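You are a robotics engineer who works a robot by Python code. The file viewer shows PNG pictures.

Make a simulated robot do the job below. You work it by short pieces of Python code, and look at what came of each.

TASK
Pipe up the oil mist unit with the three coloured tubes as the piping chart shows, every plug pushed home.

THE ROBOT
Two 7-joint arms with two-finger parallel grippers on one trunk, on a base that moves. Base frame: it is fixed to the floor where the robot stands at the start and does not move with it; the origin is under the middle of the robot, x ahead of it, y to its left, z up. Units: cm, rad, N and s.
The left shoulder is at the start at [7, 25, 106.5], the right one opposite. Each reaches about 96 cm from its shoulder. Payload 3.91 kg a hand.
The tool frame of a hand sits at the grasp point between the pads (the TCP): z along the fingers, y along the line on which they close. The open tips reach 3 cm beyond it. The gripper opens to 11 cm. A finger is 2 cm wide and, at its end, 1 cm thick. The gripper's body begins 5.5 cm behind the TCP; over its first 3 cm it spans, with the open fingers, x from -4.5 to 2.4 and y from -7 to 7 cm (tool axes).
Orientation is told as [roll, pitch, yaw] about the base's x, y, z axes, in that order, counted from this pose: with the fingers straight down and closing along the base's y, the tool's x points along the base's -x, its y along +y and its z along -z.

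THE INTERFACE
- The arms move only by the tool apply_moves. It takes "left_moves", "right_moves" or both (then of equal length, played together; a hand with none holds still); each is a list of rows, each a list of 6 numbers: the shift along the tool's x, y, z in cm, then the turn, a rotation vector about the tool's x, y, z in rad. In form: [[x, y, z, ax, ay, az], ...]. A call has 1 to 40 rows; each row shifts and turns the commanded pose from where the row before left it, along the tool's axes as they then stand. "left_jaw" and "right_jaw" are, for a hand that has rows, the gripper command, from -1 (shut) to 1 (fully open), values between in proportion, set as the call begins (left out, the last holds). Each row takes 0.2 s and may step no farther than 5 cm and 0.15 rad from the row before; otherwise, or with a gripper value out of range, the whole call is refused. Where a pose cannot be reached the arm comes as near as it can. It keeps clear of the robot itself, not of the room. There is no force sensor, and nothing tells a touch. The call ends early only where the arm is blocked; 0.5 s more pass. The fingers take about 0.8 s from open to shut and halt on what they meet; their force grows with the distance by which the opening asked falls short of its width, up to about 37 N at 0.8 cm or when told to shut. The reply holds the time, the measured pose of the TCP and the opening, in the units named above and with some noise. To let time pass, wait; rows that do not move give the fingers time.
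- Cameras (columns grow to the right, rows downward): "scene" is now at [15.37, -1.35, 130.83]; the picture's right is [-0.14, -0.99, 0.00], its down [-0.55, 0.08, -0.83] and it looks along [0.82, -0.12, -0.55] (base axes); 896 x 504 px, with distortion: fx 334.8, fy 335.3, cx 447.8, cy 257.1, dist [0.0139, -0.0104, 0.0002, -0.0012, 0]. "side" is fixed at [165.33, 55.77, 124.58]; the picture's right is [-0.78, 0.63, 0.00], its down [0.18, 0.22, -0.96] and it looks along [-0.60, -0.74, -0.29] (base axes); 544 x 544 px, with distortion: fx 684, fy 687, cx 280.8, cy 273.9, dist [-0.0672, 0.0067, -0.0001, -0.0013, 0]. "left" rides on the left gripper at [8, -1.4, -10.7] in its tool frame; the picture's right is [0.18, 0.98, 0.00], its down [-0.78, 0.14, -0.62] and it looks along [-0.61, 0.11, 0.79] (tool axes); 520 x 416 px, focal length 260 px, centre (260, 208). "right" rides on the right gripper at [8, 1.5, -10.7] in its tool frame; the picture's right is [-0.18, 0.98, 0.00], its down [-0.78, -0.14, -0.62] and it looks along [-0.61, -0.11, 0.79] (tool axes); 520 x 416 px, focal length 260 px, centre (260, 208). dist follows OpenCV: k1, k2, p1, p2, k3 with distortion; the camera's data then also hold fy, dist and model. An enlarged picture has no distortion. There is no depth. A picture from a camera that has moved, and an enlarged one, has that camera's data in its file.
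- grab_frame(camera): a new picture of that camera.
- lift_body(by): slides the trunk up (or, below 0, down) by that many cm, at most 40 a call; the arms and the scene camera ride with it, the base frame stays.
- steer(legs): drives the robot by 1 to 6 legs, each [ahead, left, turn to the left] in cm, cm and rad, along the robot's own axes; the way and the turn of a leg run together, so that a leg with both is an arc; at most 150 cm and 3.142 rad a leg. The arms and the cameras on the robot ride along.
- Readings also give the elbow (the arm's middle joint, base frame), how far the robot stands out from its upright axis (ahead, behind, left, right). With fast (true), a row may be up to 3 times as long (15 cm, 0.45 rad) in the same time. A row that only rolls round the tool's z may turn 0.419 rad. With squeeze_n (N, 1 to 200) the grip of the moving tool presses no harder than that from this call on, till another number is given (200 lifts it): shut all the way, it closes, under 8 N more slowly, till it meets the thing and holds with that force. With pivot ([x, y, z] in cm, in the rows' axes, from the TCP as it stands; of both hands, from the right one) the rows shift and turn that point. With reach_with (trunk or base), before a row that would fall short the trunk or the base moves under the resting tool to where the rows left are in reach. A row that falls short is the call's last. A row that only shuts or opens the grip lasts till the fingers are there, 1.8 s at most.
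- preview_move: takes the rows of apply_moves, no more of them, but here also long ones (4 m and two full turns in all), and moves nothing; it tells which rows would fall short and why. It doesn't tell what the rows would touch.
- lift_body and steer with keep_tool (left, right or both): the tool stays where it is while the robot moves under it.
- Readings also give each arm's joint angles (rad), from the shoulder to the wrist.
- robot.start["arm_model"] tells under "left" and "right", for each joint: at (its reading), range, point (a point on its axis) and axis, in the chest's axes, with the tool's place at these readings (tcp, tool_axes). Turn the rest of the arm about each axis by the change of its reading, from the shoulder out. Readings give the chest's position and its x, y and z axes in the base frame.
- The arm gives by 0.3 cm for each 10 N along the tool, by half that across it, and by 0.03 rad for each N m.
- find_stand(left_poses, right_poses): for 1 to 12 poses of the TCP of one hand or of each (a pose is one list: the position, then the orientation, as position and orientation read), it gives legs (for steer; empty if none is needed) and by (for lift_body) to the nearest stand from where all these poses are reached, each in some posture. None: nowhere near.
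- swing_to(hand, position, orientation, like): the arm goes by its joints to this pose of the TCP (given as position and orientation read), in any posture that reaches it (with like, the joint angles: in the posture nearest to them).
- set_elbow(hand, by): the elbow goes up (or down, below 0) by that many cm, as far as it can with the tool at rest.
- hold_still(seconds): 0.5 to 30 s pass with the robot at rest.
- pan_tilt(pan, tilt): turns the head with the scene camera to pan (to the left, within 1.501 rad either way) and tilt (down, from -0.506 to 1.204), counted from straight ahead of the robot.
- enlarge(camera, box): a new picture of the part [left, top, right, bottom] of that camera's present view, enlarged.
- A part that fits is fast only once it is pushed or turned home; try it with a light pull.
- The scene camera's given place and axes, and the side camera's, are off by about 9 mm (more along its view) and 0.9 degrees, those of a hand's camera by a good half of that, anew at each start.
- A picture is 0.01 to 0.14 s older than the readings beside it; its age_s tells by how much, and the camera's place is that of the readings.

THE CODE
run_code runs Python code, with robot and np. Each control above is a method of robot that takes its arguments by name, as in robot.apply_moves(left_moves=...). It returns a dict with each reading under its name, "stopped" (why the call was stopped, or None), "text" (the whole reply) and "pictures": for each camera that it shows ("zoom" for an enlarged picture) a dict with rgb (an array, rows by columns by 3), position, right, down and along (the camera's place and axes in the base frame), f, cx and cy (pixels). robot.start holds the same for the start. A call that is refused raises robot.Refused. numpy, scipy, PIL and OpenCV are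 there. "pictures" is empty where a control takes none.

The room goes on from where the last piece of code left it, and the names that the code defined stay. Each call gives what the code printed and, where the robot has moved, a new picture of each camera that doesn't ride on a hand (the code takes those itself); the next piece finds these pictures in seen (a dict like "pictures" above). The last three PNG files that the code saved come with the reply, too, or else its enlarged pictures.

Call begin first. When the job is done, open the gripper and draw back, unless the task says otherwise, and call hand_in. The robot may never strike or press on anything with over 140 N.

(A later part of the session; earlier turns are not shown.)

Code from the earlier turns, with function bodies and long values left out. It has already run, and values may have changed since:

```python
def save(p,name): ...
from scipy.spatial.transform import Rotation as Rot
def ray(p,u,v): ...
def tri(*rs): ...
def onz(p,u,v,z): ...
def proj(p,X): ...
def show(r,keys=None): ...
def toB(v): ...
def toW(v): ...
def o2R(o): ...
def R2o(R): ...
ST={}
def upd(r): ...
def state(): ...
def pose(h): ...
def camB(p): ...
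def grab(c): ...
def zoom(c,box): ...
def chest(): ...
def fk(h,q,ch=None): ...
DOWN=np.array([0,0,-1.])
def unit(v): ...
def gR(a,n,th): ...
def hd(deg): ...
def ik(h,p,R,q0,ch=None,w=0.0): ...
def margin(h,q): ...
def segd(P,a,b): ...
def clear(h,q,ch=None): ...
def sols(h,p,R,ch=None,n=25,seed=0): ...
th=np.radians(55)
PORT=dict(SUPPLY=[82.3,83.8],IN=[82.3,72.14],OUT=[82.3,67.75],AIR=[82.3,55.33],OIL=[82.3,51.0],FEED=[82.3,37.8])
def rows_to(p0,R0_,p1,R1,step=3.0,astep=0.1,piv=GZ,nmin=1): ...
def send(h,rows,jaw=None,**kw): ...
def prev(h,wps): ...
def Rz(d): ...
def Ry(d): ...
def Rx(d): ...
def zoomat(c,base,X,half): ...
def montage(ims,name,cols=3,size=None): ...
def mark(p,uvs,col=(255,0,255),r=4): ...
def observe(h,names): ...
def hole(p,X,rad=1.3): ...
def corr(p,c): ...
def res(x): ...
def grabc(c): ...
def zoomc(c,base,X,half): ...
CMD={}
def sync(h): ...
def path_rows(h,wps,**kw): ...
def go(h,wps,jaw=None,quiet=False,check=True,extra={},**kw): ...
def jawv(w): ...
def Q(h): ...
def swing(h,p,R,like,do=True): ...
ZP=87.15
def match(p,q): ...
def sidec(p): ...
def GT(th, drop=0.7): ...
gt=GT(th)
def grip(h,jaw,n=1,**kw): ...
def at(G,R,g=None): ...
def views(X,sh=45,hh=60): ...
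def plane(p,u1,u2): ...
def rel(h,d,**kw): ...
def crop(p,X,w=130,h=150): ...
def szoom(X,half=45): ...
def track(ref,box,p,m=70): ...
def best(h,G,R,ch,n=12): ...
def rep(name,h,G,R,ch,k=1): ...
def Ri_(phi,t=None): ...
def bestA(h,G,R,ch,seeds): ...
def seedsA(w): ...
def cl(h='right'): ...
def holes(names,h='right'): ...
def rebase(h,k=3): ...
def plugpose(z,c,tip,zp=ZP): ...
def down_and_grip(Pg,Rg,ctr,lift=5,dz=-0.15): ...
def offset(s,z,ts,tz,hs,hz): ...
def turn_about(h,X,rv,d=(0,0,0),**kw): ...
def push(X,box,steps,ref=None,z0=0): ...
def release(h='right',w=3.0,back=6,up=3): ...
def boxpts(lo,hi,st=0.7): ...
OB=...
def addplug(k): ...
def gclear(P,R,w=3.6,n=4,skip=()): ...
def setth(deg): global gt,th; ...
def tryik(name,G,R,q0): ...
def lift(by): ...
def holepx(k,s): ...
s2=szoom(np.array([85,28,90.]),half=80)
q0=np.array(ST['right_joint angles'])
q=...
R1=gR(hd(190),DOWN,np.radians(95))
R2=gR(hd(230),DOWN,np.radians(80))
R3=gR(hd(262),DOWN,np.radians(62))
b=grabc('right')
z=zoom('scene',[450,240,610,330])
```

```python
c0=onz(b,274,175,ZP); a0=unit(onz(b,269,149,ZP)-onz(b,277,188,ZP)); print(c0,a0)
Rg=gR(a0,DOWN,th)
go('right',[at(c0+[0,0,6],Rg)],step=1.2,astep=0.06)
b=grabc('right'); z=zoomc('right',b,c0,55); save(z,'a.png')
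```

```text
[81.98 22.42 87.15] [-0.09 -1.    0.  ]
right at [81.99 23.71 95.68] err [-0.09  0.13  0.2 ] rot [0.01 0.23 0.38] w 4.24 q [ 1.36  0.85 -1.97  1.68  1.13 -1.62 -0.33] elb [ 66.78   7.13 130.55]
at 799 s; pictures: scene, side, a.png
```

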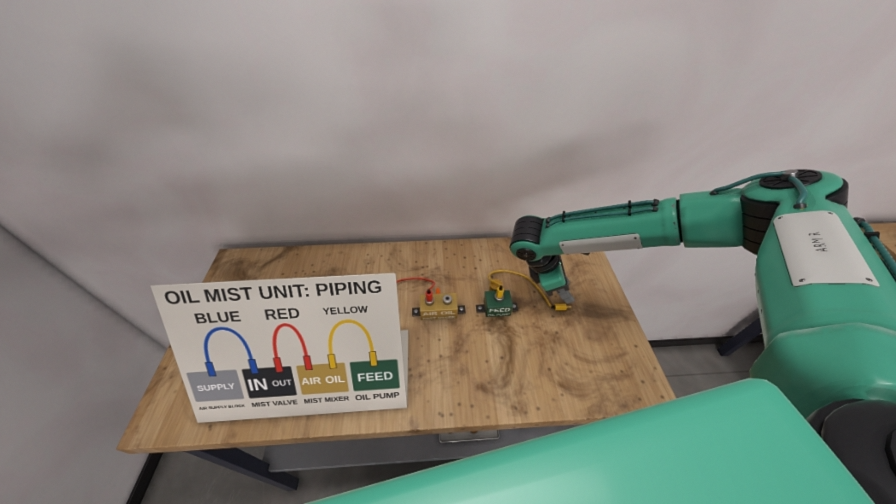

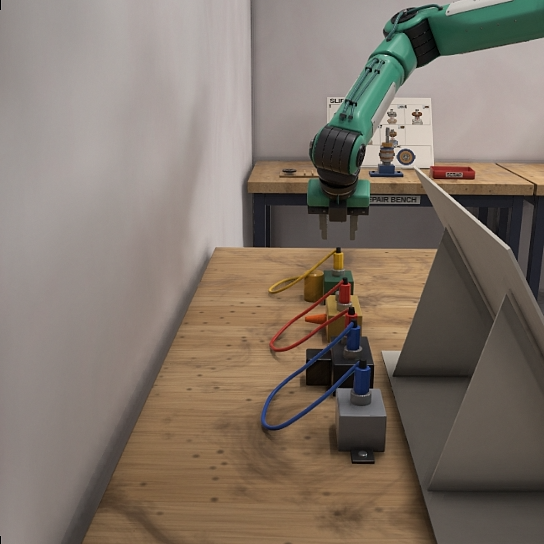

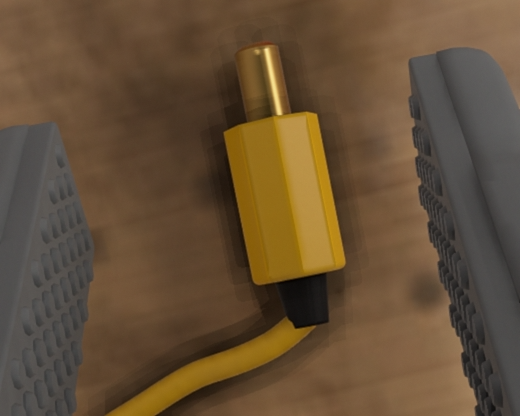

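```python
ctr,a=plugpose(z,[(223,131),(318,114),(346,266),(254,283)],(257,48))
Rg=gR(a,DOWN,th); Pg=ctr-0.4*a-Rg@gt
print(gclear(Pg,Rg))
go('right',[(Pg+[0,0,1.3],Rg)],jaw=jawv(3.6),step=0.8,astep=0.05)
b=grabc('right'); z=zoomc('right',b,ctr,65); save(z,'a.png')
zs=zoom('scene',[525,275,595,325]); save(zs,'b.png')
```

```text
ctr [81.55 22.38 87.15] dir [-0.04 -1.    0.  ] [-0.03 -1.    0.  ] len 2.71 wid 1.69 1.64
[(3.0, 'plugFEED', 'wrist'), (3.8, 'plugFEED', 'motor'), (3.9, 'pump', 'motor'), (4.8, 'tab', 'motor')]
right at [81.49 24.16 90.84] err [-0.13  0.22  0.06] rot [0.   0.28 0.17] w 3.53 q [ 1.28  0.81 -1.98  1.62  1.07 -1.55 -0.33] elb [ 67.39   8.68 127.83]
at 801 s; pictures: scene, side, a.png, b.png
```

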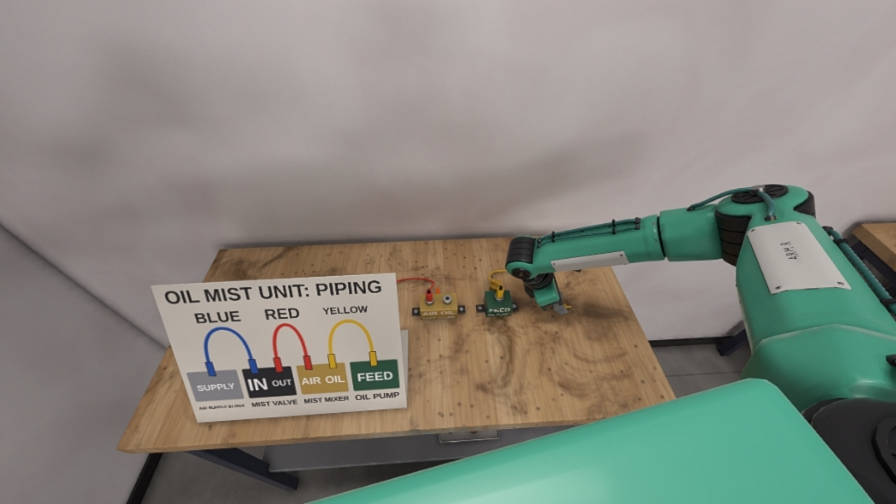

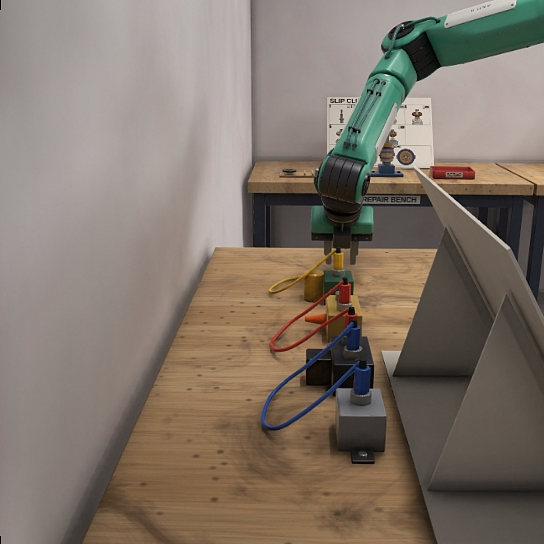

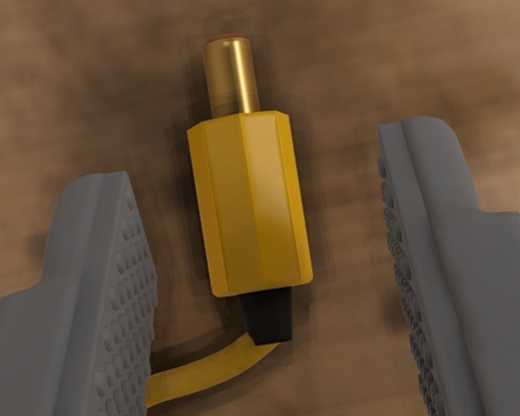

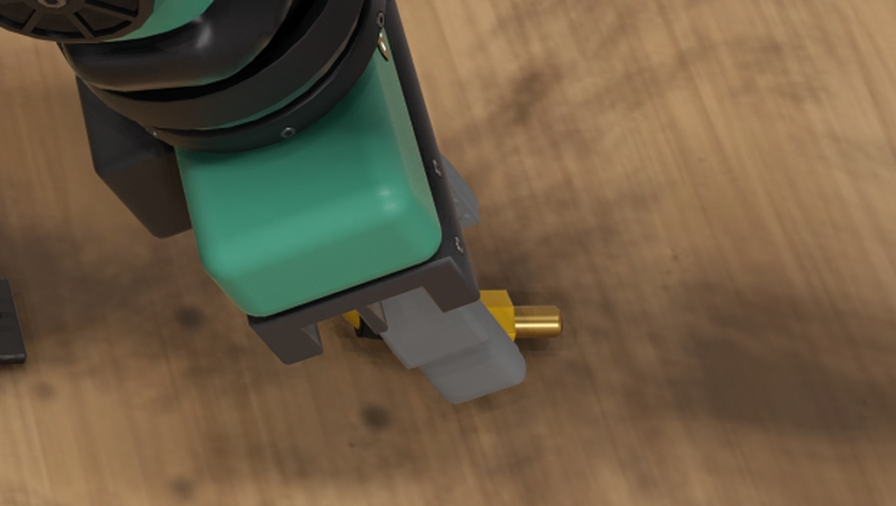

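```python
ctr,a2=plugpose(z,[(187,130),(290,114),(314,280),(211,296)],(228,40))
Pg=ctr-0.4*a-Rg@gt + np.array([0.1,-0.18,0])
go('right',[(Pg+[0,0,1.3],Rg)],step=0.4)
z=down_and_grip(Pg,Rg,ctr,lift=5); save(z,'a.png')
zs=zoom('scene',[480,250,600,320]); save(zs,'b.png')
```

```text
ctr [81.68 22.29 87.15] dir [-0.05 -1.    0.  ] [-0.05 -1.    0.  ] len 2.74 wid 1.71 1.72
right at [81.8  23.72 90.95] err [-0.04  0.05  0.17] rot [ 0.    0.33 -0.09] w 3.53 q [ 1.28  0.81 -1.98  1.61  1.07 -1.54 -0.34] elb [ 67.08   8.15 128.08]
right at [81.7  23.75 89.43] err [-0.14  0.09  0.1 ] rot [-0.05  0.38 -0.01] w 3.53 q [ 1.25  0.79 -1.98  1.58  1.06 -1.52 -0.34] elb [ 67.02   8.46 127.05]
width 1.6 None [-0.12  0.09  0.09]
width 1.52 None [-0.11  0.24  0.15]
right at [81.71 23.56 94.48] err [-0.13 -0.1  -0.  ] rot [-0.    0.09 -0.1 ] w 1.52 q [ 1.34  0.85 -1.98  1.69  1.09 -1.6  -0.34] elb [ 66.77   7.07 129.86]
at 806 s; pictures: scene, side, a.png, b.png
```

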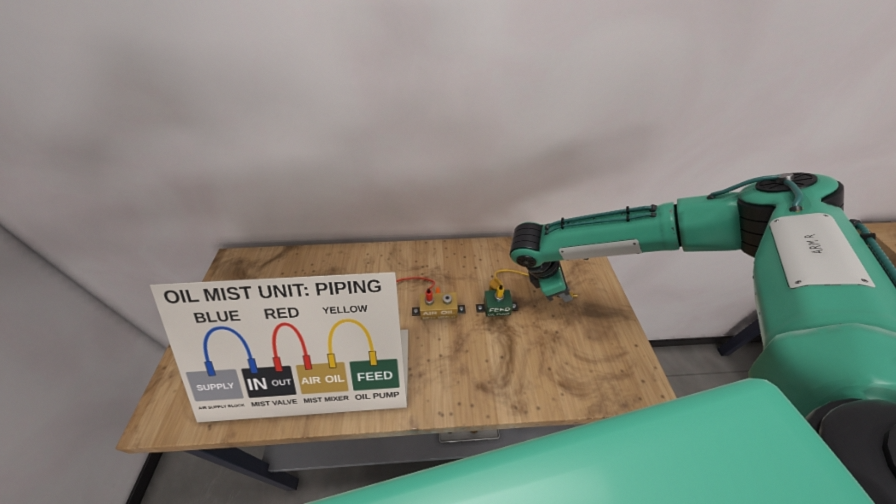

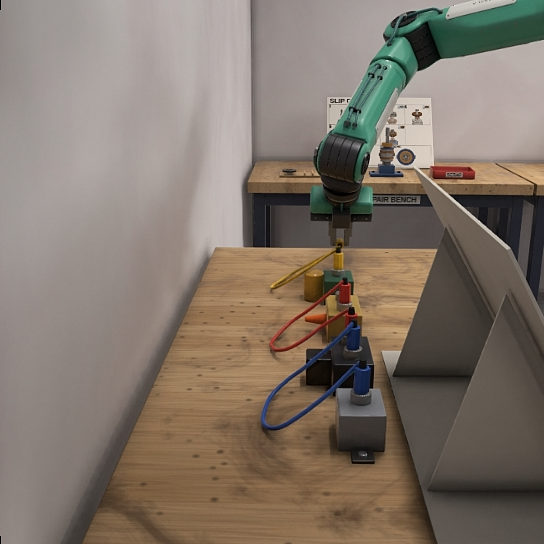

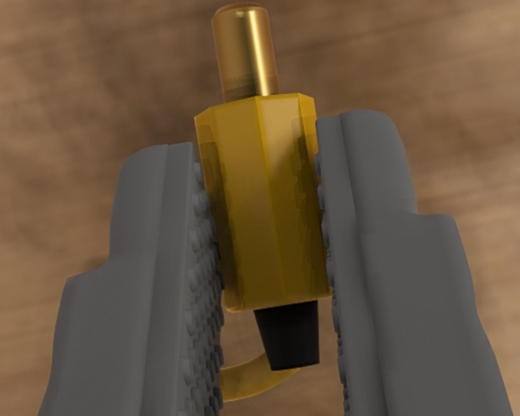

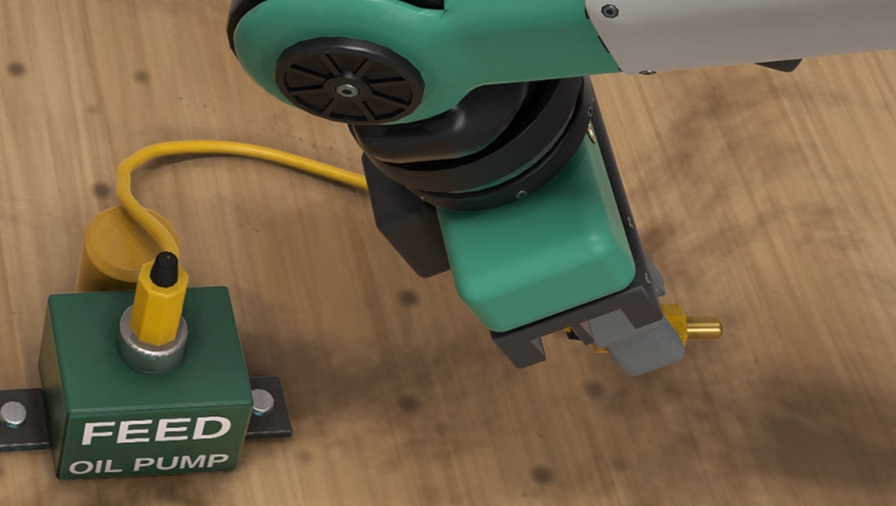

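```python
from scipy.spatial.transform import Slerp
for phi in [0,5,10,15,20,30]:
    print(phi,gclear(*at(np.r_[PORT['OIL'][:2],93.5],Ri_(phi)),w=2.9,n=5,skip=('pOIL','mixer')))
PH=12; RF=Ri_(PH)
sl=Slerp([0,1],Rot.from_matrix([Rg,RF]))
Gs=[([82.5,24,98],0.1),([83.5,27,103],0.35),([84.5,32,107],0.65),([85,38,109],0.9),([85,44,107.5],1),([84,49,103.5],1),([82.8,51.15,99.5],1)]
q=np.array(ST['right_joint angles'])
for G,t in Gs:
    R=sl(t).as_matrix(); q=tryik(str(G),G,R,q); print('   tube dir in tool',R.T@unit(np.array([0.8,0,-0.5])))
```

```text
0 [(0.6, 'plugAIR', 'F1'), (0.8, 'pAIR', 'f1'), (1.0, 'plugAIR', 'f1'), (2.4, 'pAIR', 'F1'), (3.7, 'chart', 'body')]
5 [(0.9, 'pAIR', 'f1'), (0.9, 'plugAIR', 'F1'), (1.0, 'plugAIR', 'f1'), (2.6, 'pAIR', 'F1'), (4.0, 'noz', 'f1')]
10 [(0.9, 'plugAIR', 'f1'), (1.0, 'pAIR', 'f1'), (1.2, 'plugAIR', 'F1'), (2.8, 'pAIR', 'F1'), (4.1, 'noz', 'f1')]
15 [(1.0, 'plugAIR', 'f1'), (1.0, 'pAIR', 'f1'), (1.5, 'plugAIR', 'F1'), (3.1, 'pAIR', 'F1'), (4.2, 'noz', 'f1')]
20 [(0.9, 'plugAIR', 'f1'), (1.1, 'pAIR', 'f1'), (1.8, 'plugAIR', 'F1'), (3.3, 'pAIR', 'F1'), (4.3, 'noz', 'f1')]
30 [(1.0, 'plugAIR', 'f1'), (1.4, 'pAIR', 'f1'), (2.4, 'plugAIR', 'F1'), (3.4, 'plugFEED', 'rail'), (3.8, 'pAIR', 'F1')]
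[82.5, 24, 98] [ 1.42  0.93 -1.89  1.79  1.14 -1.59 -0.25] e 0.00 marg 0.42 [22.88 20.42 24.49] elb [ 65.08   4.42 132.45] [(9.7, 'plugFEED', 'motor'), (11.6, 'plugFEED', 'rail')]
   tube dir in tool [-0.39 -0.78  0.48]
[83.5, 27, 103] [ 1.43  1.09 -1.76  1.96  1.13 -1.4   0.06] e 0.00 marg 0.55 [24.43 23.18 31.04] elb [ 60.96   0.11 133.76] [(10.9, 'plugFEED', 'f1'), (11.9, 'plugFEED', 'F1')]
   tube dir in tool [-0.45 -0.6   0.67]
[84.5, 32, 107] [ 1.37  1.18 -1.66  2.14  0.89 -1.14  0.6 ] e 0.00 marg 0.38 [21.79 28.45 33.  ] elb [ 57.87  -2.25 133.31] [(10.7, 'plugFEED', 'f1'), (12.7, 'plugFEED', 'F1')]
   tube dir in tool [-0.35 -0.36  0.87]
[85, 38, 109] [ 1.22  1.12 -1.6   2.24  0.41 -1.12  1.25] e 0.01 marg 0.27 [17.4  33.21 30.52] elb [ 59.25  -0.73 130.27] [(12.0, 'plugFEED', 'f1'), (12.5, 'plugFEED', 'f2')]
   tube dir in tool [-0.14 -0.21  0.97]
[85, 44, 107.5] [ 1.12  0.94 -1.6   2.21  0.14 -1.25  1.53] e 0.00 marg 0.30 [11.4  35.01 26.74] elb [ 62.96   4.03 125.82] [(10.9, 'plugFEED', 'f2'), (11.9, 'chart', 'rail')]
   tube dir in tool [-0.04 -0.18  0.98]
[84, 49, 103.5] [ 1.05  0.78 -1.63  2.13  0.06 -1.32  1.58] e 0.01 marg 0.39 [ 6.3  36.01 22.75] elb [ 65.26   8.83 122.14] [(6.9, 'chart', 'body'), (6.9, 'chart', 'rail')]
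   tube dir in tool [-0.04 -0.18  0.98]
[82.8, 51.15, 99.5] [ 0.99  0.71 -1.66  2.06 -0.03 -1.33  1.63] e 0.00 marg 0.45 [ 4.22 36.59 18.74] elb [ 65.41  11.21 119.41] [(2.7, 'plugAIR', 'f1'), (4.8, 'plugAIR', 'F1')]
   tube dir in tool [-0.04 -0.18  0.98]
at 806 s; pictures: none, as the robot has not moved
```

```python
for phi in [10,15,20,25,30]:
    q2=tryik(str(phi),[82.71,51.15,93.5],Ri_(phi),q)
print(OB['chart'].min(0),OB['chart'].max(0))
```

```text
10 [ 0.91  0.66 -1.69  1.94 -0.13 -1.3   1.71] e 0.00 marg 0.58 [ 4.4  37.42 12.75] elb [ 64.46  12.65 116.52] [(0.6, 'plugAIR', 'f1'), (0.7, 'pAIR', 'f1')]
15 [ 0.92  0.69 -1.71  1.95 -0.14 -1.2   1.68] e 0.00 marg 0.57 [ 5.29 37.09 12.75] elb [ 64.28  11.41 117.38] [(0.6, 'plugAIR', 'f1'), (0.7, 'pOIL', 'f1')]
20 [ 0.94  0.73 -1.73  1.95 -0.15 -1.1   1.64] e 0.01 marg 0.56 [ 6.1  36.62 12.75] elb [ 64.08  10.26 118.25] [(0.6, 'pOIL', 'f1'), (0.6, 'plugAIR', 'f1')]
25 [ 0.95  0.76 -1.74  1.96 -0.15 -1.    1.61] e 0.02 marg 0.56 [ 6.86 36.02 12.76] elb [ 63.87   9.19 119.12] [(0.5, 'pOIL', 'f1'), (0.7, 'plugAIR', 'f1')]
30 [ 0.97  0.79 -1.76  1.95 -0.16 -0.89  1.57] e 0.00 marg 0.56 [ 7.58 35.3  12.74] elb [ 63.68   8.25 119.98] [(0.5, 'pOIL', 'f1'), (0.7, 'plugAIR', 'f1')]
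[60.  61.  86.3] [ 77.  103.  112.5]
at 806 s; pictures: none, as the robot has not moved
```

```python
PH=18; RF=Ri_(PH)
sl=Slerp([0,1],Rot.from_matrix([Rg,RF]))
go('right',[at(G,sl(t).as_matrix()) for G,t in Gs[:3]],step=1.0,astep=0.06); cl()
b=grabc('right'); save(b,'a.png')
s2=szoom(np.array([86,38,96.]),half=80); save(s2,'b.png')
zs=zoom('scene',[430,220,590,330]); save(zs,'c.png')
```

```text
right at [ 83.09  31.41 109.17] err [-0.01 -0.03  0.05] rot [0.43 0.06 0.39] w 1.53 q [ 1.39  1.21 -1.67  2.13  0.96 -1.09  0.5 ] elb [ 57.34  -2.78 133.64]
   clear chart/wall/table [22.31 28.31 33.46] margin 0.38
at 812 s; pictures: scene, side, a.png, b.png, c.png
```

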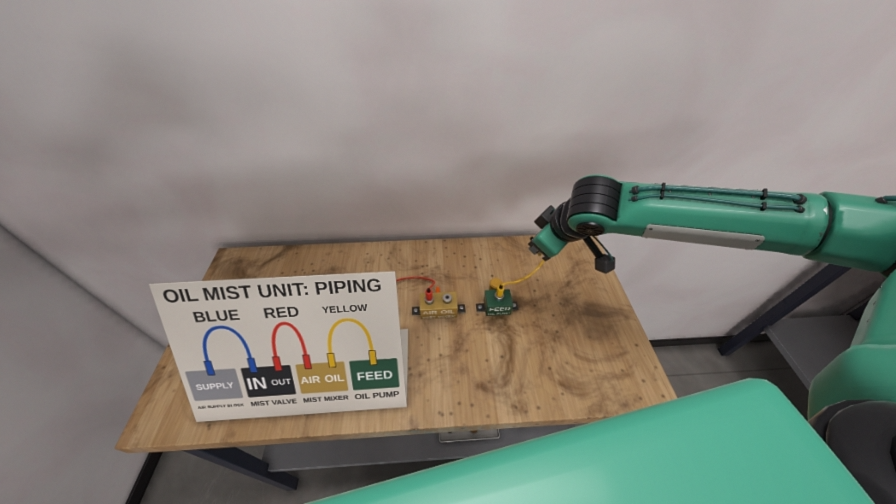

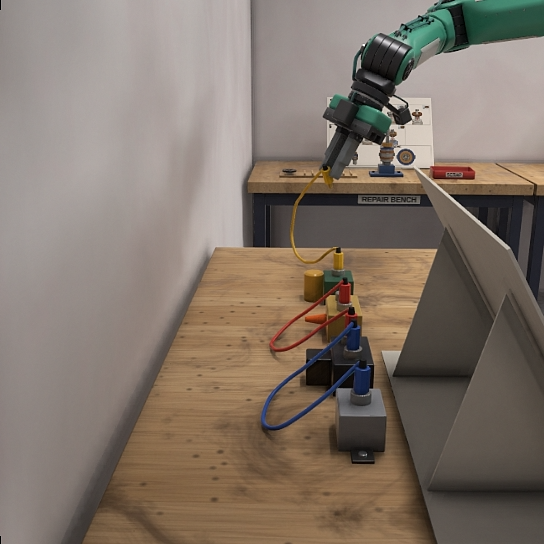

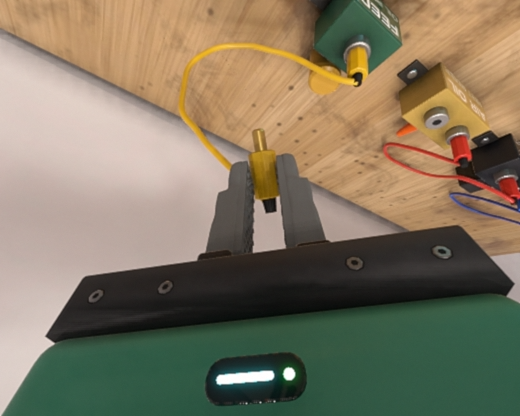

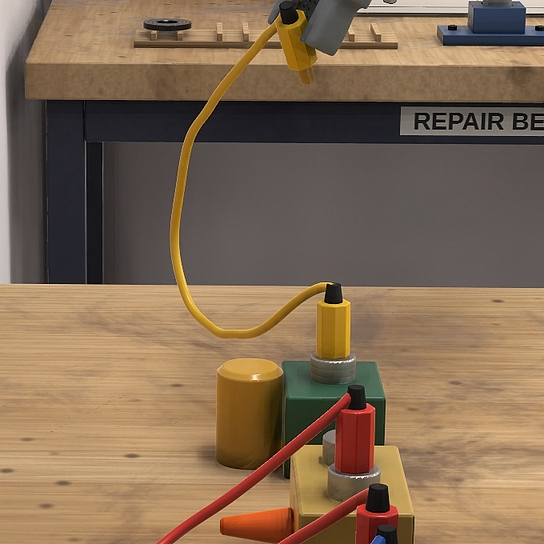

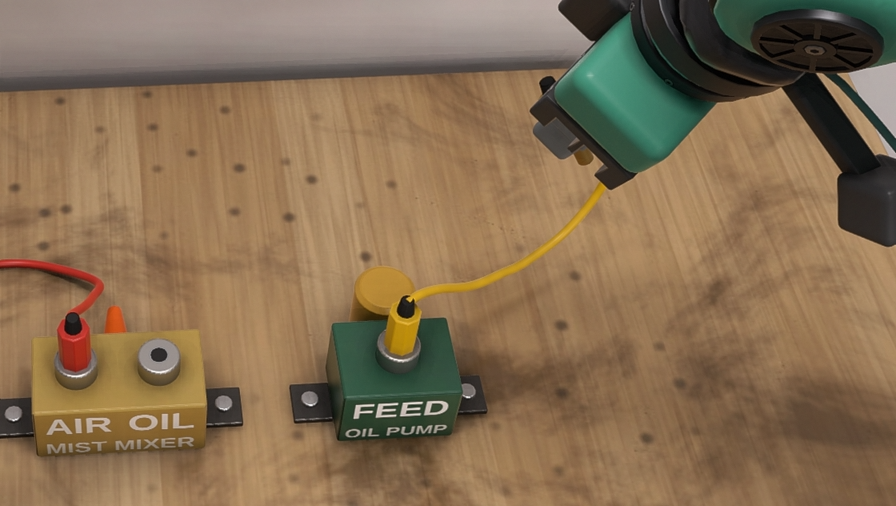

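```python
W=[([90,35,107],0.8),([94,41,105.5],0.95),([94,47,104],1)]
q=np.array(ST['right_joint angles'])
for G,t in W: q=tryik(str(G),G,sl(t).as_matrix(),q)
go('right',[at(G,sl(t).as_matrix()) for G,t in W],step=1.0,astep=0.06); cl()
b=grabc('right'); save(b,'a.png')
s2=szoom(np.array([88,42,96.]),half=80); save(s2,'b.png')
zs=zoom('scene',[400,220,560,330]); save(zs,'c.png')
```

```text
[90, 35, 107] [ 1.31  1.13 -1.63  2.03  0.74 -0.93  0.79] e 0.00 marg 0.48 [21.78 25.68 30.65] elb [ 59.19  -1.15 131.71] [(10.8, 'plugFEED', 'f1'), (11.9, 'plugFEED', 'F1')]
[94, 41, 105.5] [ 1.18  0.98 -1.57  1.94  0.38 -0.89  1.21] e 0.00 marg 0.57 [17.92 24.64 25.93] elb [ 62.58   2.89 127.41] [(9.2, 'plugFEED', 'cam'), (12.5, 'pFEED', 'cam')]
[94, 47, 104] [ 1.1   0.83 -1.54  1.9   0.21 -0.97  1.37] e 0.01 marg 0.62 [12.03 25.53 23.24] elb [ 65.03   7.26 123.86] [(7.0, 'plugFEED', 'cam'), (10.0, 'pFEED', 'cam')]
right at [ 91.76  46.23 105.32] err [-0.03 -0.05  0.16] rot [0.02 0.24 0.5 ] w 1.52 q [ 1.06  0.84 -1.49  1.91  0.21 -0.97  1.34] elb [ 64.75   6.72 123.32]
   clear chart/wall/table [12.07 25.77 23.8 ] margin 0.60
at 816 s; pictures: scene, side, a.png, b.png, c.png
```

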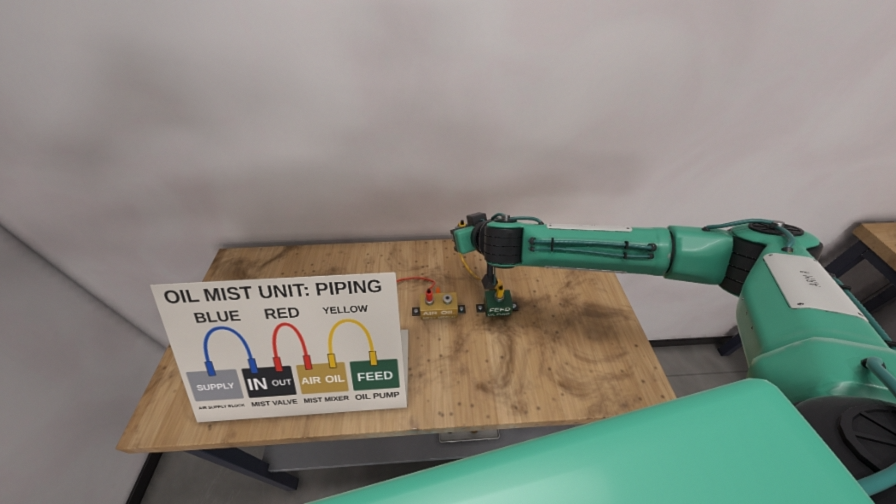

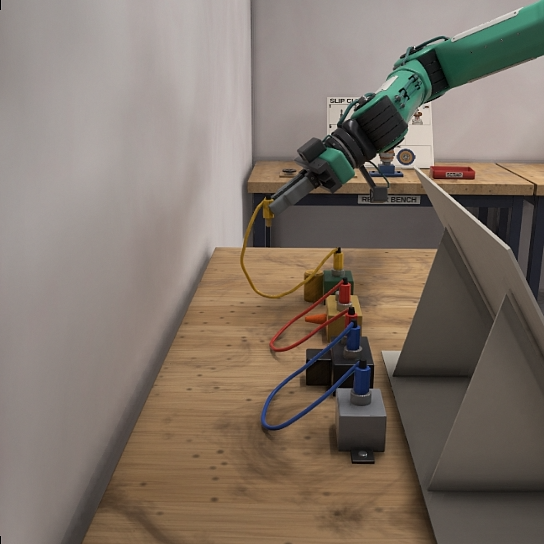

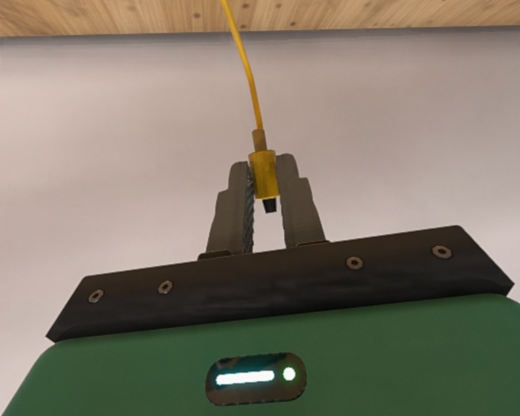

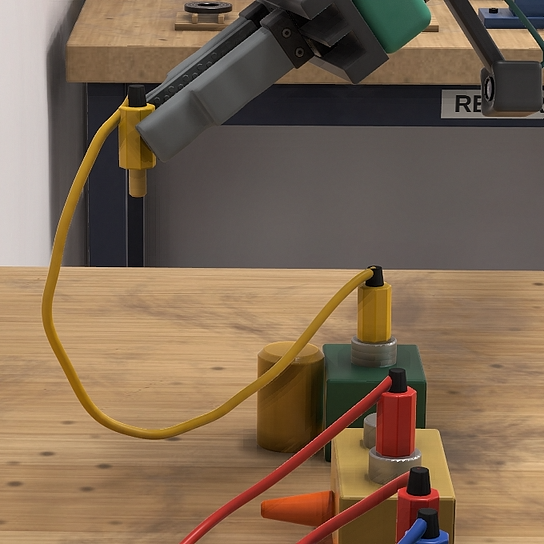

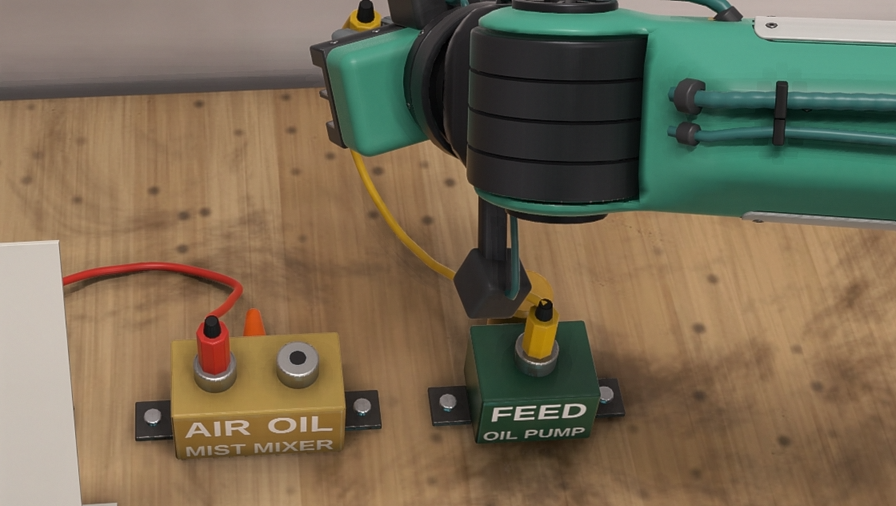

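```python
W=[[90,49.5,101.5],[86,51,100],[82.75,51.15,99.5]]
q=np.array(ST['right_joint angles'])
for G in W: q=tryik(str(G),G,RF,q)
go('right',[at(G,RF) for G in W],step=0.8,astep=0.06); cl()
b=grabc('right'); z=zoomc('right',b,np.array([82.7,51.15,94.5]),110); save(z,'a.png')
s2=szoom(np.array([85,51,94.]),half=60); save(s2,'b.png')
zs=zoom('scene',[400,240,540,330]); save(zs,'c.png')
```

```text
[90, 49.5, 101.5] [ 0.99  0.78 -1.51  1.95  0.09 -1.06  1.42] e 0.00 marg 0.57 [ 8.35 29.53 20.74] elb [ 64.48   8.64 120.83] [(7.1, 'plugAIR', 'F1'), (7.4, 'plugAIR', 'f1')]
[86, 51, 100] [ 0.93  0.75 -1.53  2.01  0.01 -1.15  1.47] e 0.00 marg 0.51 [ 5.86 33.53 19.24] elb [ 63.96   9.41 118.98] [(3.5, 'plugAIR', 'f1'), (4.6, 'plugAIR', 'F1')]
[82.75, 51.15, 99.5] [ 0.89  0.76 -1.55  2.07 -0.05 -1.21  1.49] e 0.00 marg 0.44 [ 5.07 36.78 18.74] elb [ 63.2    9.22 118.03] [(2.8, 'plugAIR', 'f1'), (5.0, 'plugAIR', 'F1')]
right at [ 80.47  50.61 100.86] err [-0.06  0.18  0.2 ] rot [0.02 0.24 0.61] w 1.52 q [ 0.91  0.76 -1.55  2.09 -0.04 -1.21  1.49] elb [ 63.21   9.11 118.59]
   clear chart/wall/table [ 4.77 37.01 19.32] margin 0.43
at 820 s; pictures: scene, side, a.png, b.png, c.png
```

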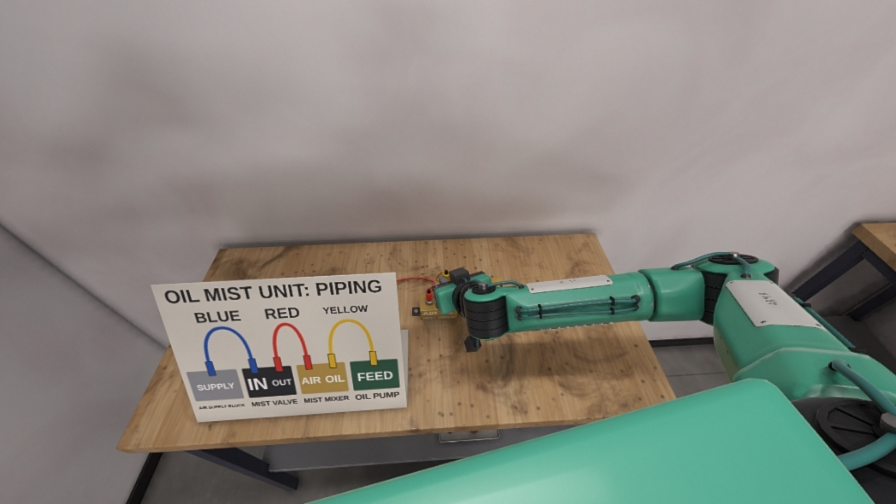

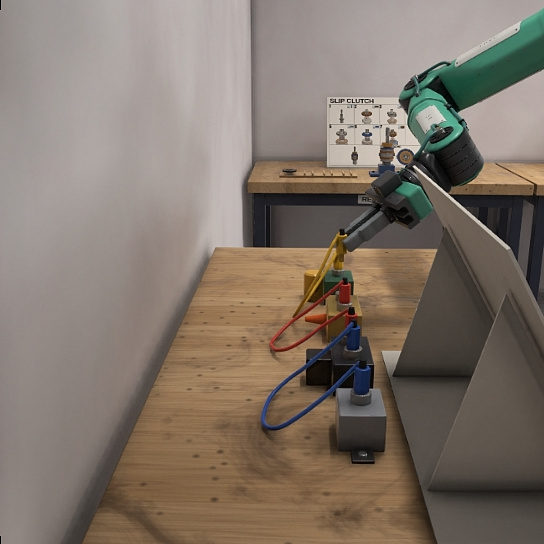

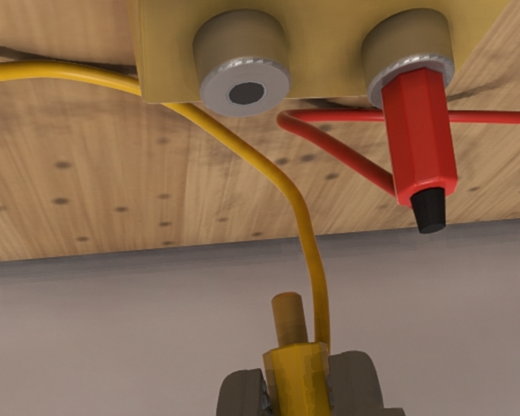

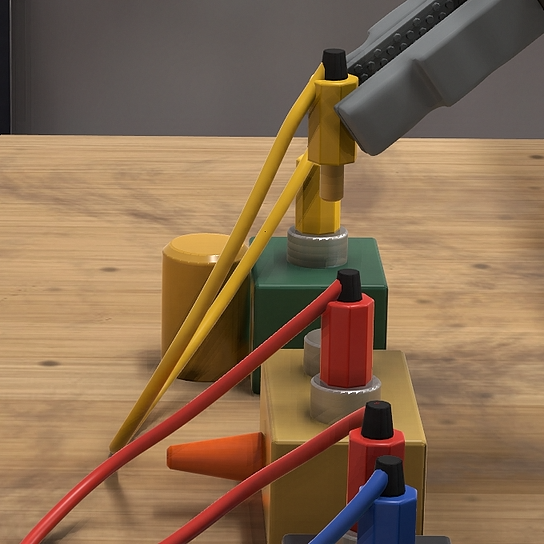

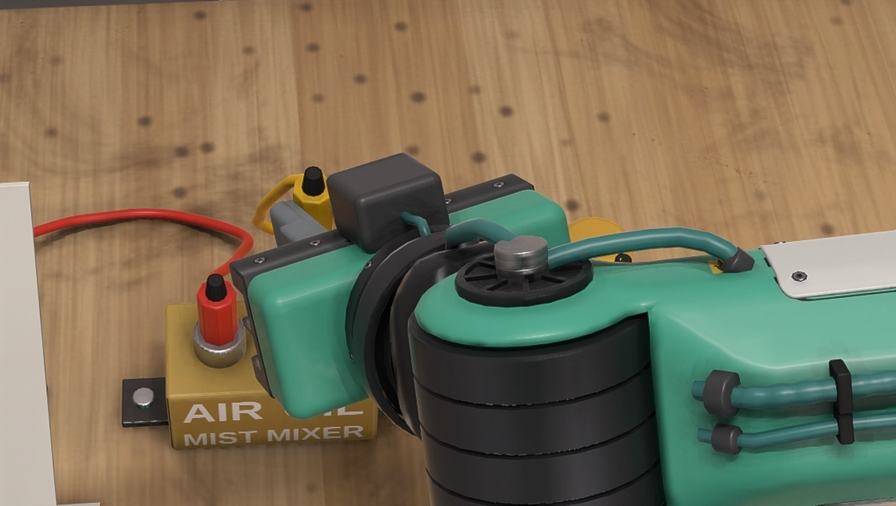

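```python
go('right',[at([82.75,51.1,98.3],RF)],step=0.6); cl()
s,z=views(np.array([82.7,51.15,94.5]),sh=32,hh=90)
print(holepx('OIL',s))
save(s,'a.png'); save(z,'b.png')
```

```text
right at [80.47 50.47 99.65] err [-0.06  0.09  0.19] rot [-0.04  0.22  0.52] w 1.52 q [ 0.88  0.76 -1.56  2.06 -0.07 -1.19  1.5 ] elb [ 63.07   9.15 117.41]
   clear chart/wall/table [ 5.12 37.   17.94] margin 0.45
[269.03 417.29]
at 821 s; pictures: scene, side, a.png, b.png
```

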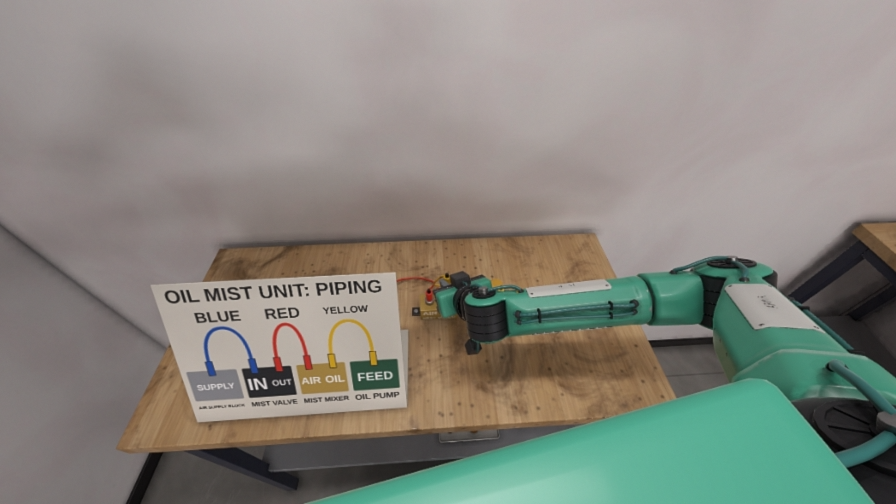

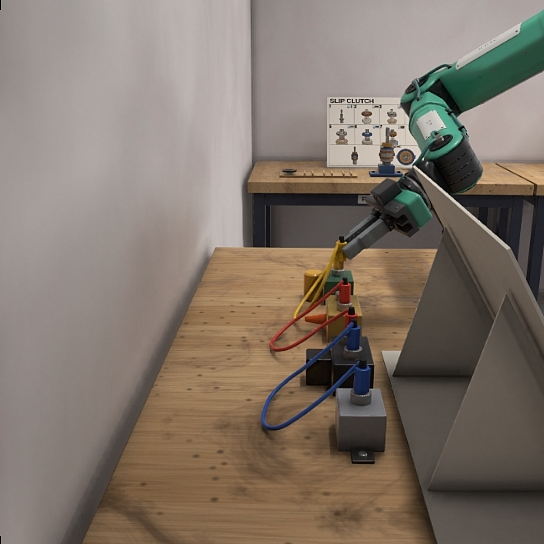

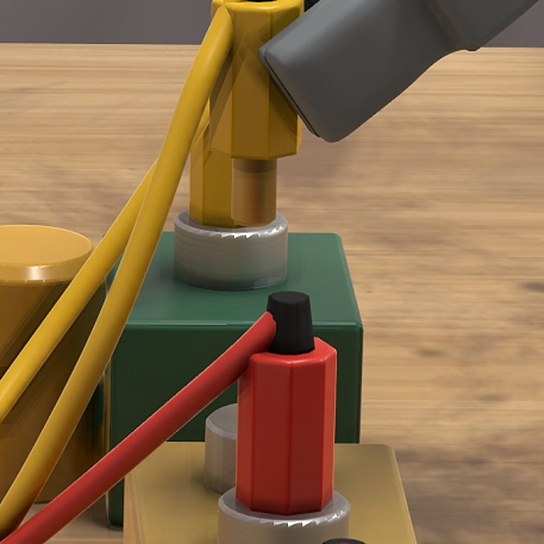

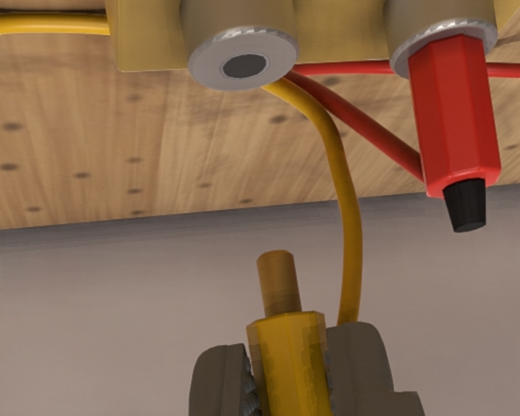

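```python
T,H=offset(s,z,(254,220),(275,258),holepx('OIL',s),(245,66))
d=H-T; d[2]=-1.0
rel('right',d,step=0.3)
s,z=views(np.array([82.7,51.15,94.5]),sh=32,hh=80)
print(holepx('OIL',s))
save(s,'a.png'); save(z,'b.png')
```

```text
tip [83.07 51.36 95.48] 0.02 hole [82.67 51.22 91.71] 0.06 d [-0.39 -0.14 -3.77] tip in tool [1.82 0.01 4.65]
right at [80.02 50.35 98.6 ] err [-0.12  0.11  0.14] rot [-0.04  0.22  0.52] w 1.52 q [ 0.88  0.76 -1.58  2.06 -0.09 -1.19  1.52] elb [ 62.93   8.93 117.41]
[269.03 417.29]
at 822 s; pictures: scene, side, a.png, b.png
```

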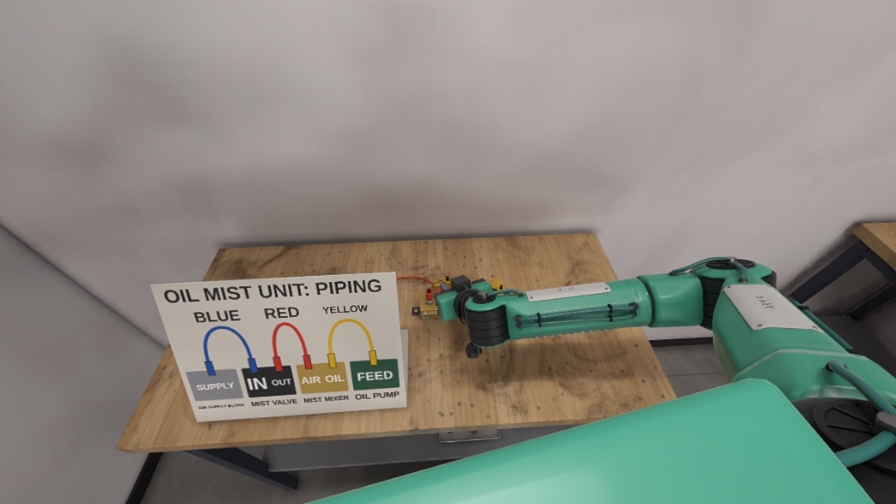

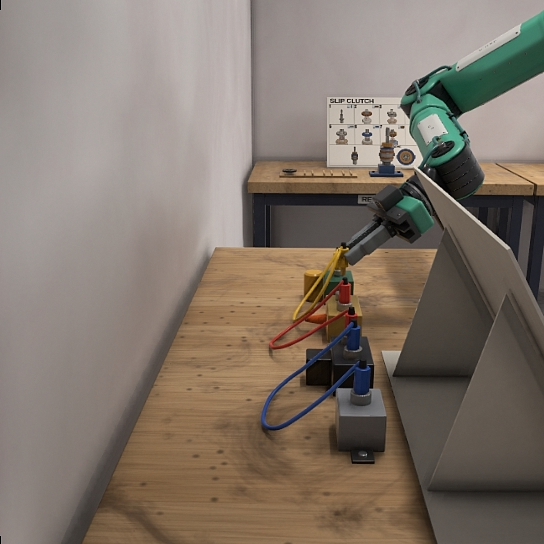

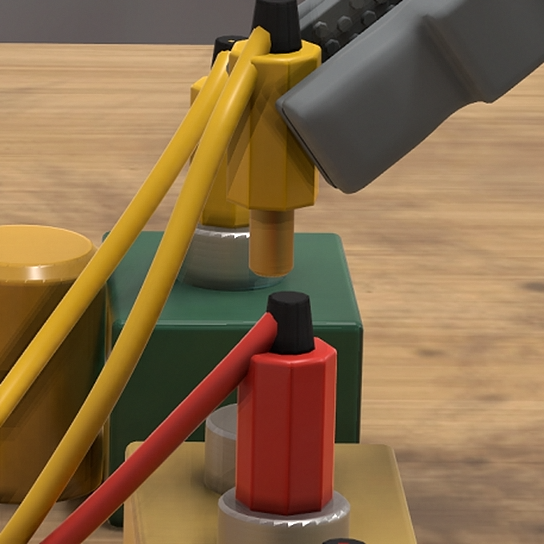

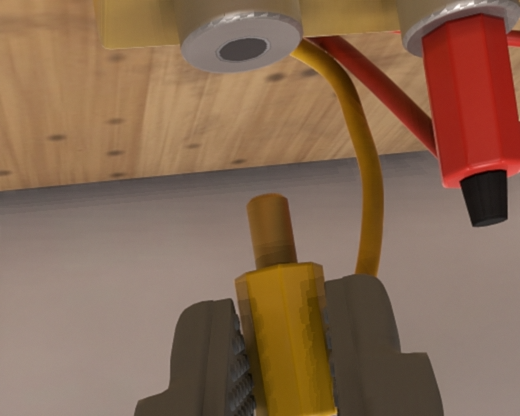

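```python
ts0=np.array([271,270.]); s0=s; box=(250,2,322,100)
T,H=offset(s,z,ts0,(267,201),holepx('OIL',s),(243,49))
d=H-T; d[2]+=0.35
rel('right',d,step=0.3)
s=szoom(np.array([82.7,51.15,94.5]),half=32)
b=grabc('right'); z=zoomc('right',b,np.array([82.7,51.15,92.2]),45)
t=track(s0,box,s,m=160); print(t, ts0+t[:2], holepx('OIL',s))
save(s,'a.png'); save(z,'b.png')
```

```text
tip [82.72 51.25 94.47] 0.07 hole [82.66 51.21 91.67] 0.09 d [-0.06 -0.05 -2.8 ] tip in tool [ 1.73 -0.    4.71]
right at [80.01 50.27 96.12] err [-0.07  0.08  0.11] rot [0.02 0.24 0.5 ] w 1.52 q [ 0.84  0.74 -1.58  2.01 -0.14 -1.15  1.54] elb [ 62.26   9.43 116.1 ]
[  3.83 140.82   0.86] [274.83 410.82] [269.03 417.29]
at 825 s; pictures: scene, side, a.png, b.png
```

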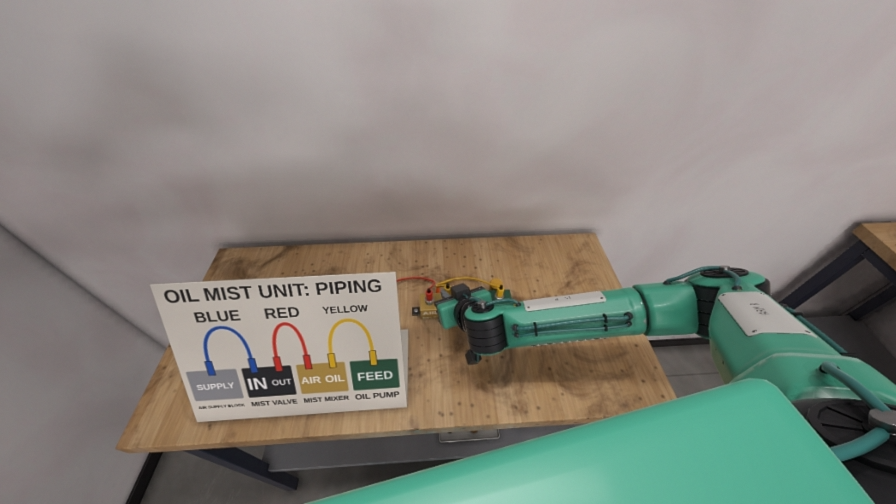

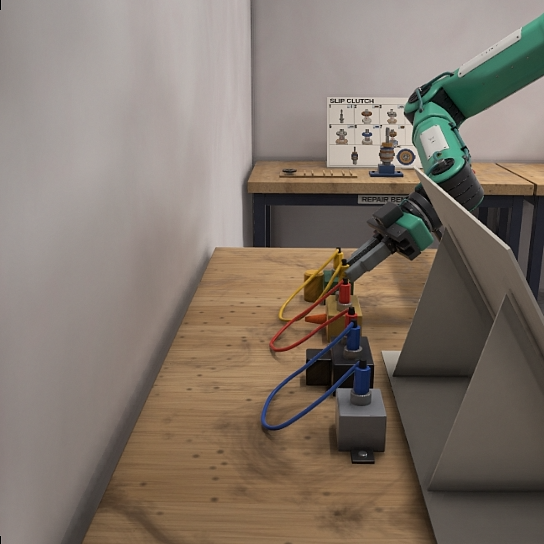

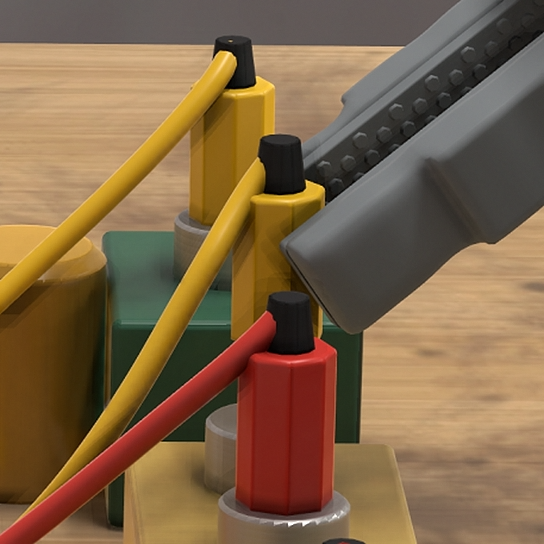

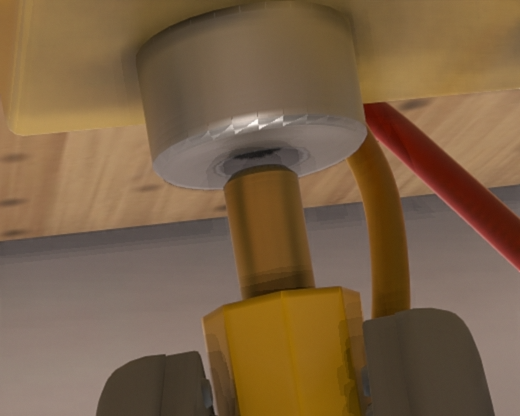

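```python
T,H=offset(s,z,(274.8,407),(261,176),holepx('OIL',s),(257,160))
d=H-T; dz=d[2]; d[2]=0
rel('right',d,step=0.2)
s=szoom(np.array([82.7,51.15,94.5]),half=32)
t=track(s0,box,s,m=170); print(t, ts0+t[:2], holepx('OIL',s))
b=grabc('right'); z=zoomc('right',b,np.array([82.7,51.15,92.2]),45); save(z,'a.png')
rel('right',[0,0,-0.18],step=0.1)
s=szoom(np.array([82.7,51.15,94.5]),half=32)
t=track(s0,box,s,m=170); print(t, ts0+t[:2], holepx('OIL',s))
b=grabc('right'); z=zoomc('right',b,np.array([82.7,51.15,92.2]),45); save(z,'b.png')
X=[82.7,51.15,92.4]; ref=szoom(np.array(X)); save(ref,'c.png')
```

```text
tip [82.59 51.16 91.92] 0.02 hole [82.69 51.16 91.72] 0.02 d [ 0.1   0.01 -0.2 ] tip in tool [1.86 0.01 4.66]
right at [80.14 50.4  96.11] err [-0.04  0.2   0.1 ] rot [0.02 0.24 0.5 ] w 1.52 q [ 0.84  0.74 -1.58  2.01 -0.14 -1.16  1.54] elb [ 62.03   9.65 116.13]
[  3.81 140.84   0.8 ] [274.81 410.84] [269.03 417.29]
right at [80.09 50.31 96.07] err [-0.08  0.11  0.24] rot [0.02 0.24 0.5 ] w 1.52 q [ 0.84  0.74 -1.58  2.   -0.14 -1.15  1.54] elb [ 62.03   9.65 116.13]
[ -2.89 147.04   0.88] [268.11 417.04] [269.03 417.29]
at 826 s; pictures: scene, side, a.png, b.png, c.png
```

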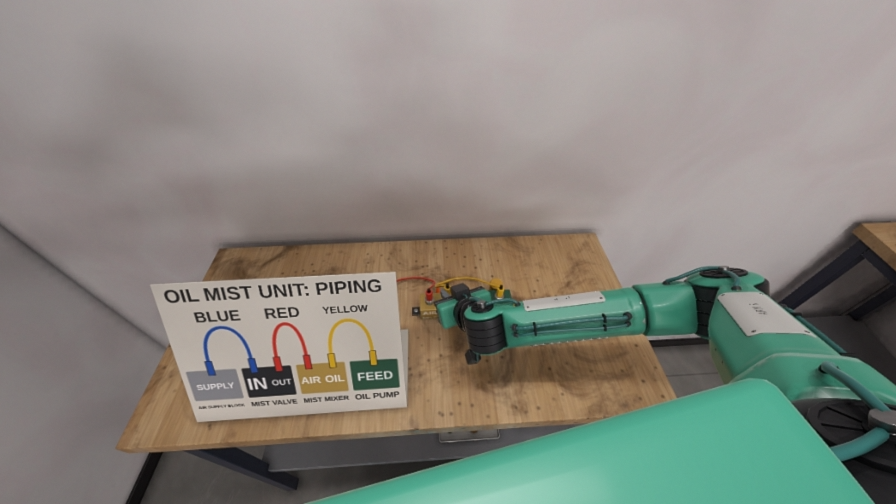

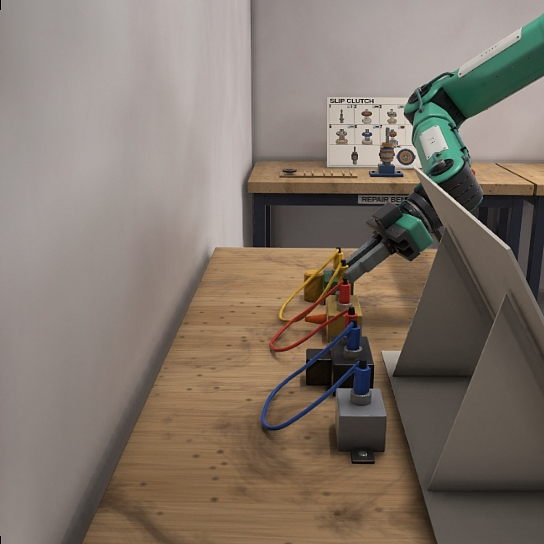

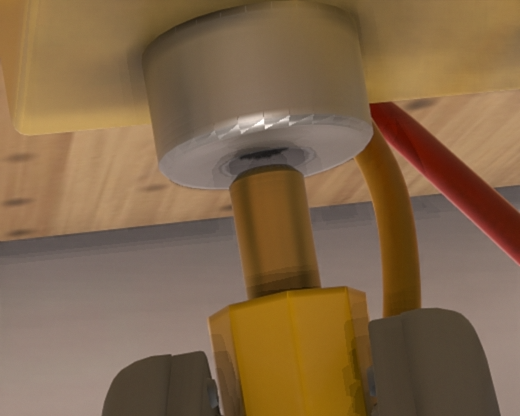

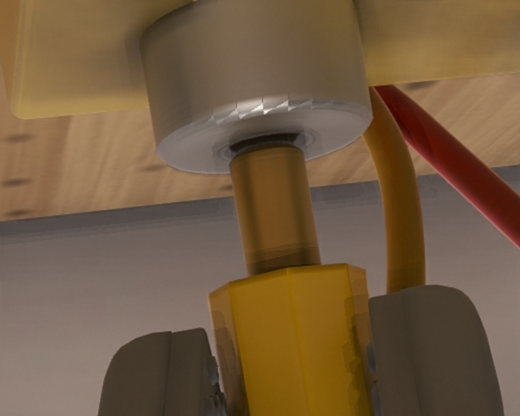

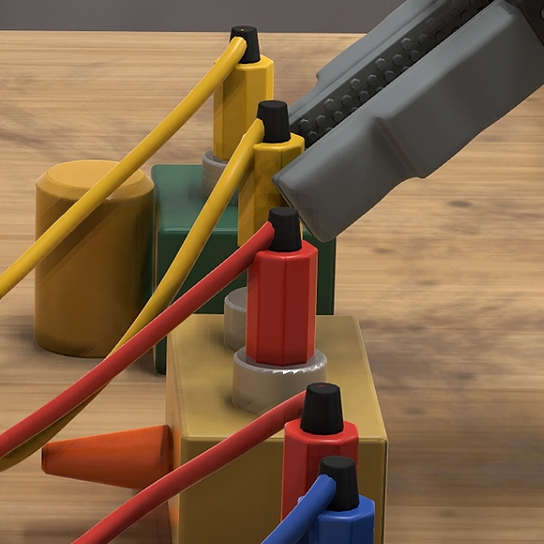

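```python
box=(255,99,305,160)
ref,zc=push(X,box,[0.25,0.3,0.4,0.3,0.3],ref=ref)
```

```text
cmd 0.25  seen down 0.16  x -0.02  (0.98) read [-0.03  0.12  0.24] [-0.04  0.22  0.52] 1.52
cmd 0.55  seen down 0.42  x -0.03  (0.98) read [-0.05  0.15  0.23] [ 0.05 -0.05  0.58] 1.52
cmd 0.95  seen down 0.80  x -0.04  (0.96) read [-0.07  0.15  0.31] [ 0.06 -0.17  0.64] 1.52
cmd 1.25  seen down 0.88  x -0.05  (0.96) read [-0.16  0.1   0.51] [ 0.1  -0.39  0.65] 1.52
cmd 1.55  seen down 1.01  x 0.01  (0.94) read [0.02 0.24 0.62] [ 0.31 -0.63  0.1 ] 1.53
at 830 s; pictures: scene, side, a.png, b.png
```

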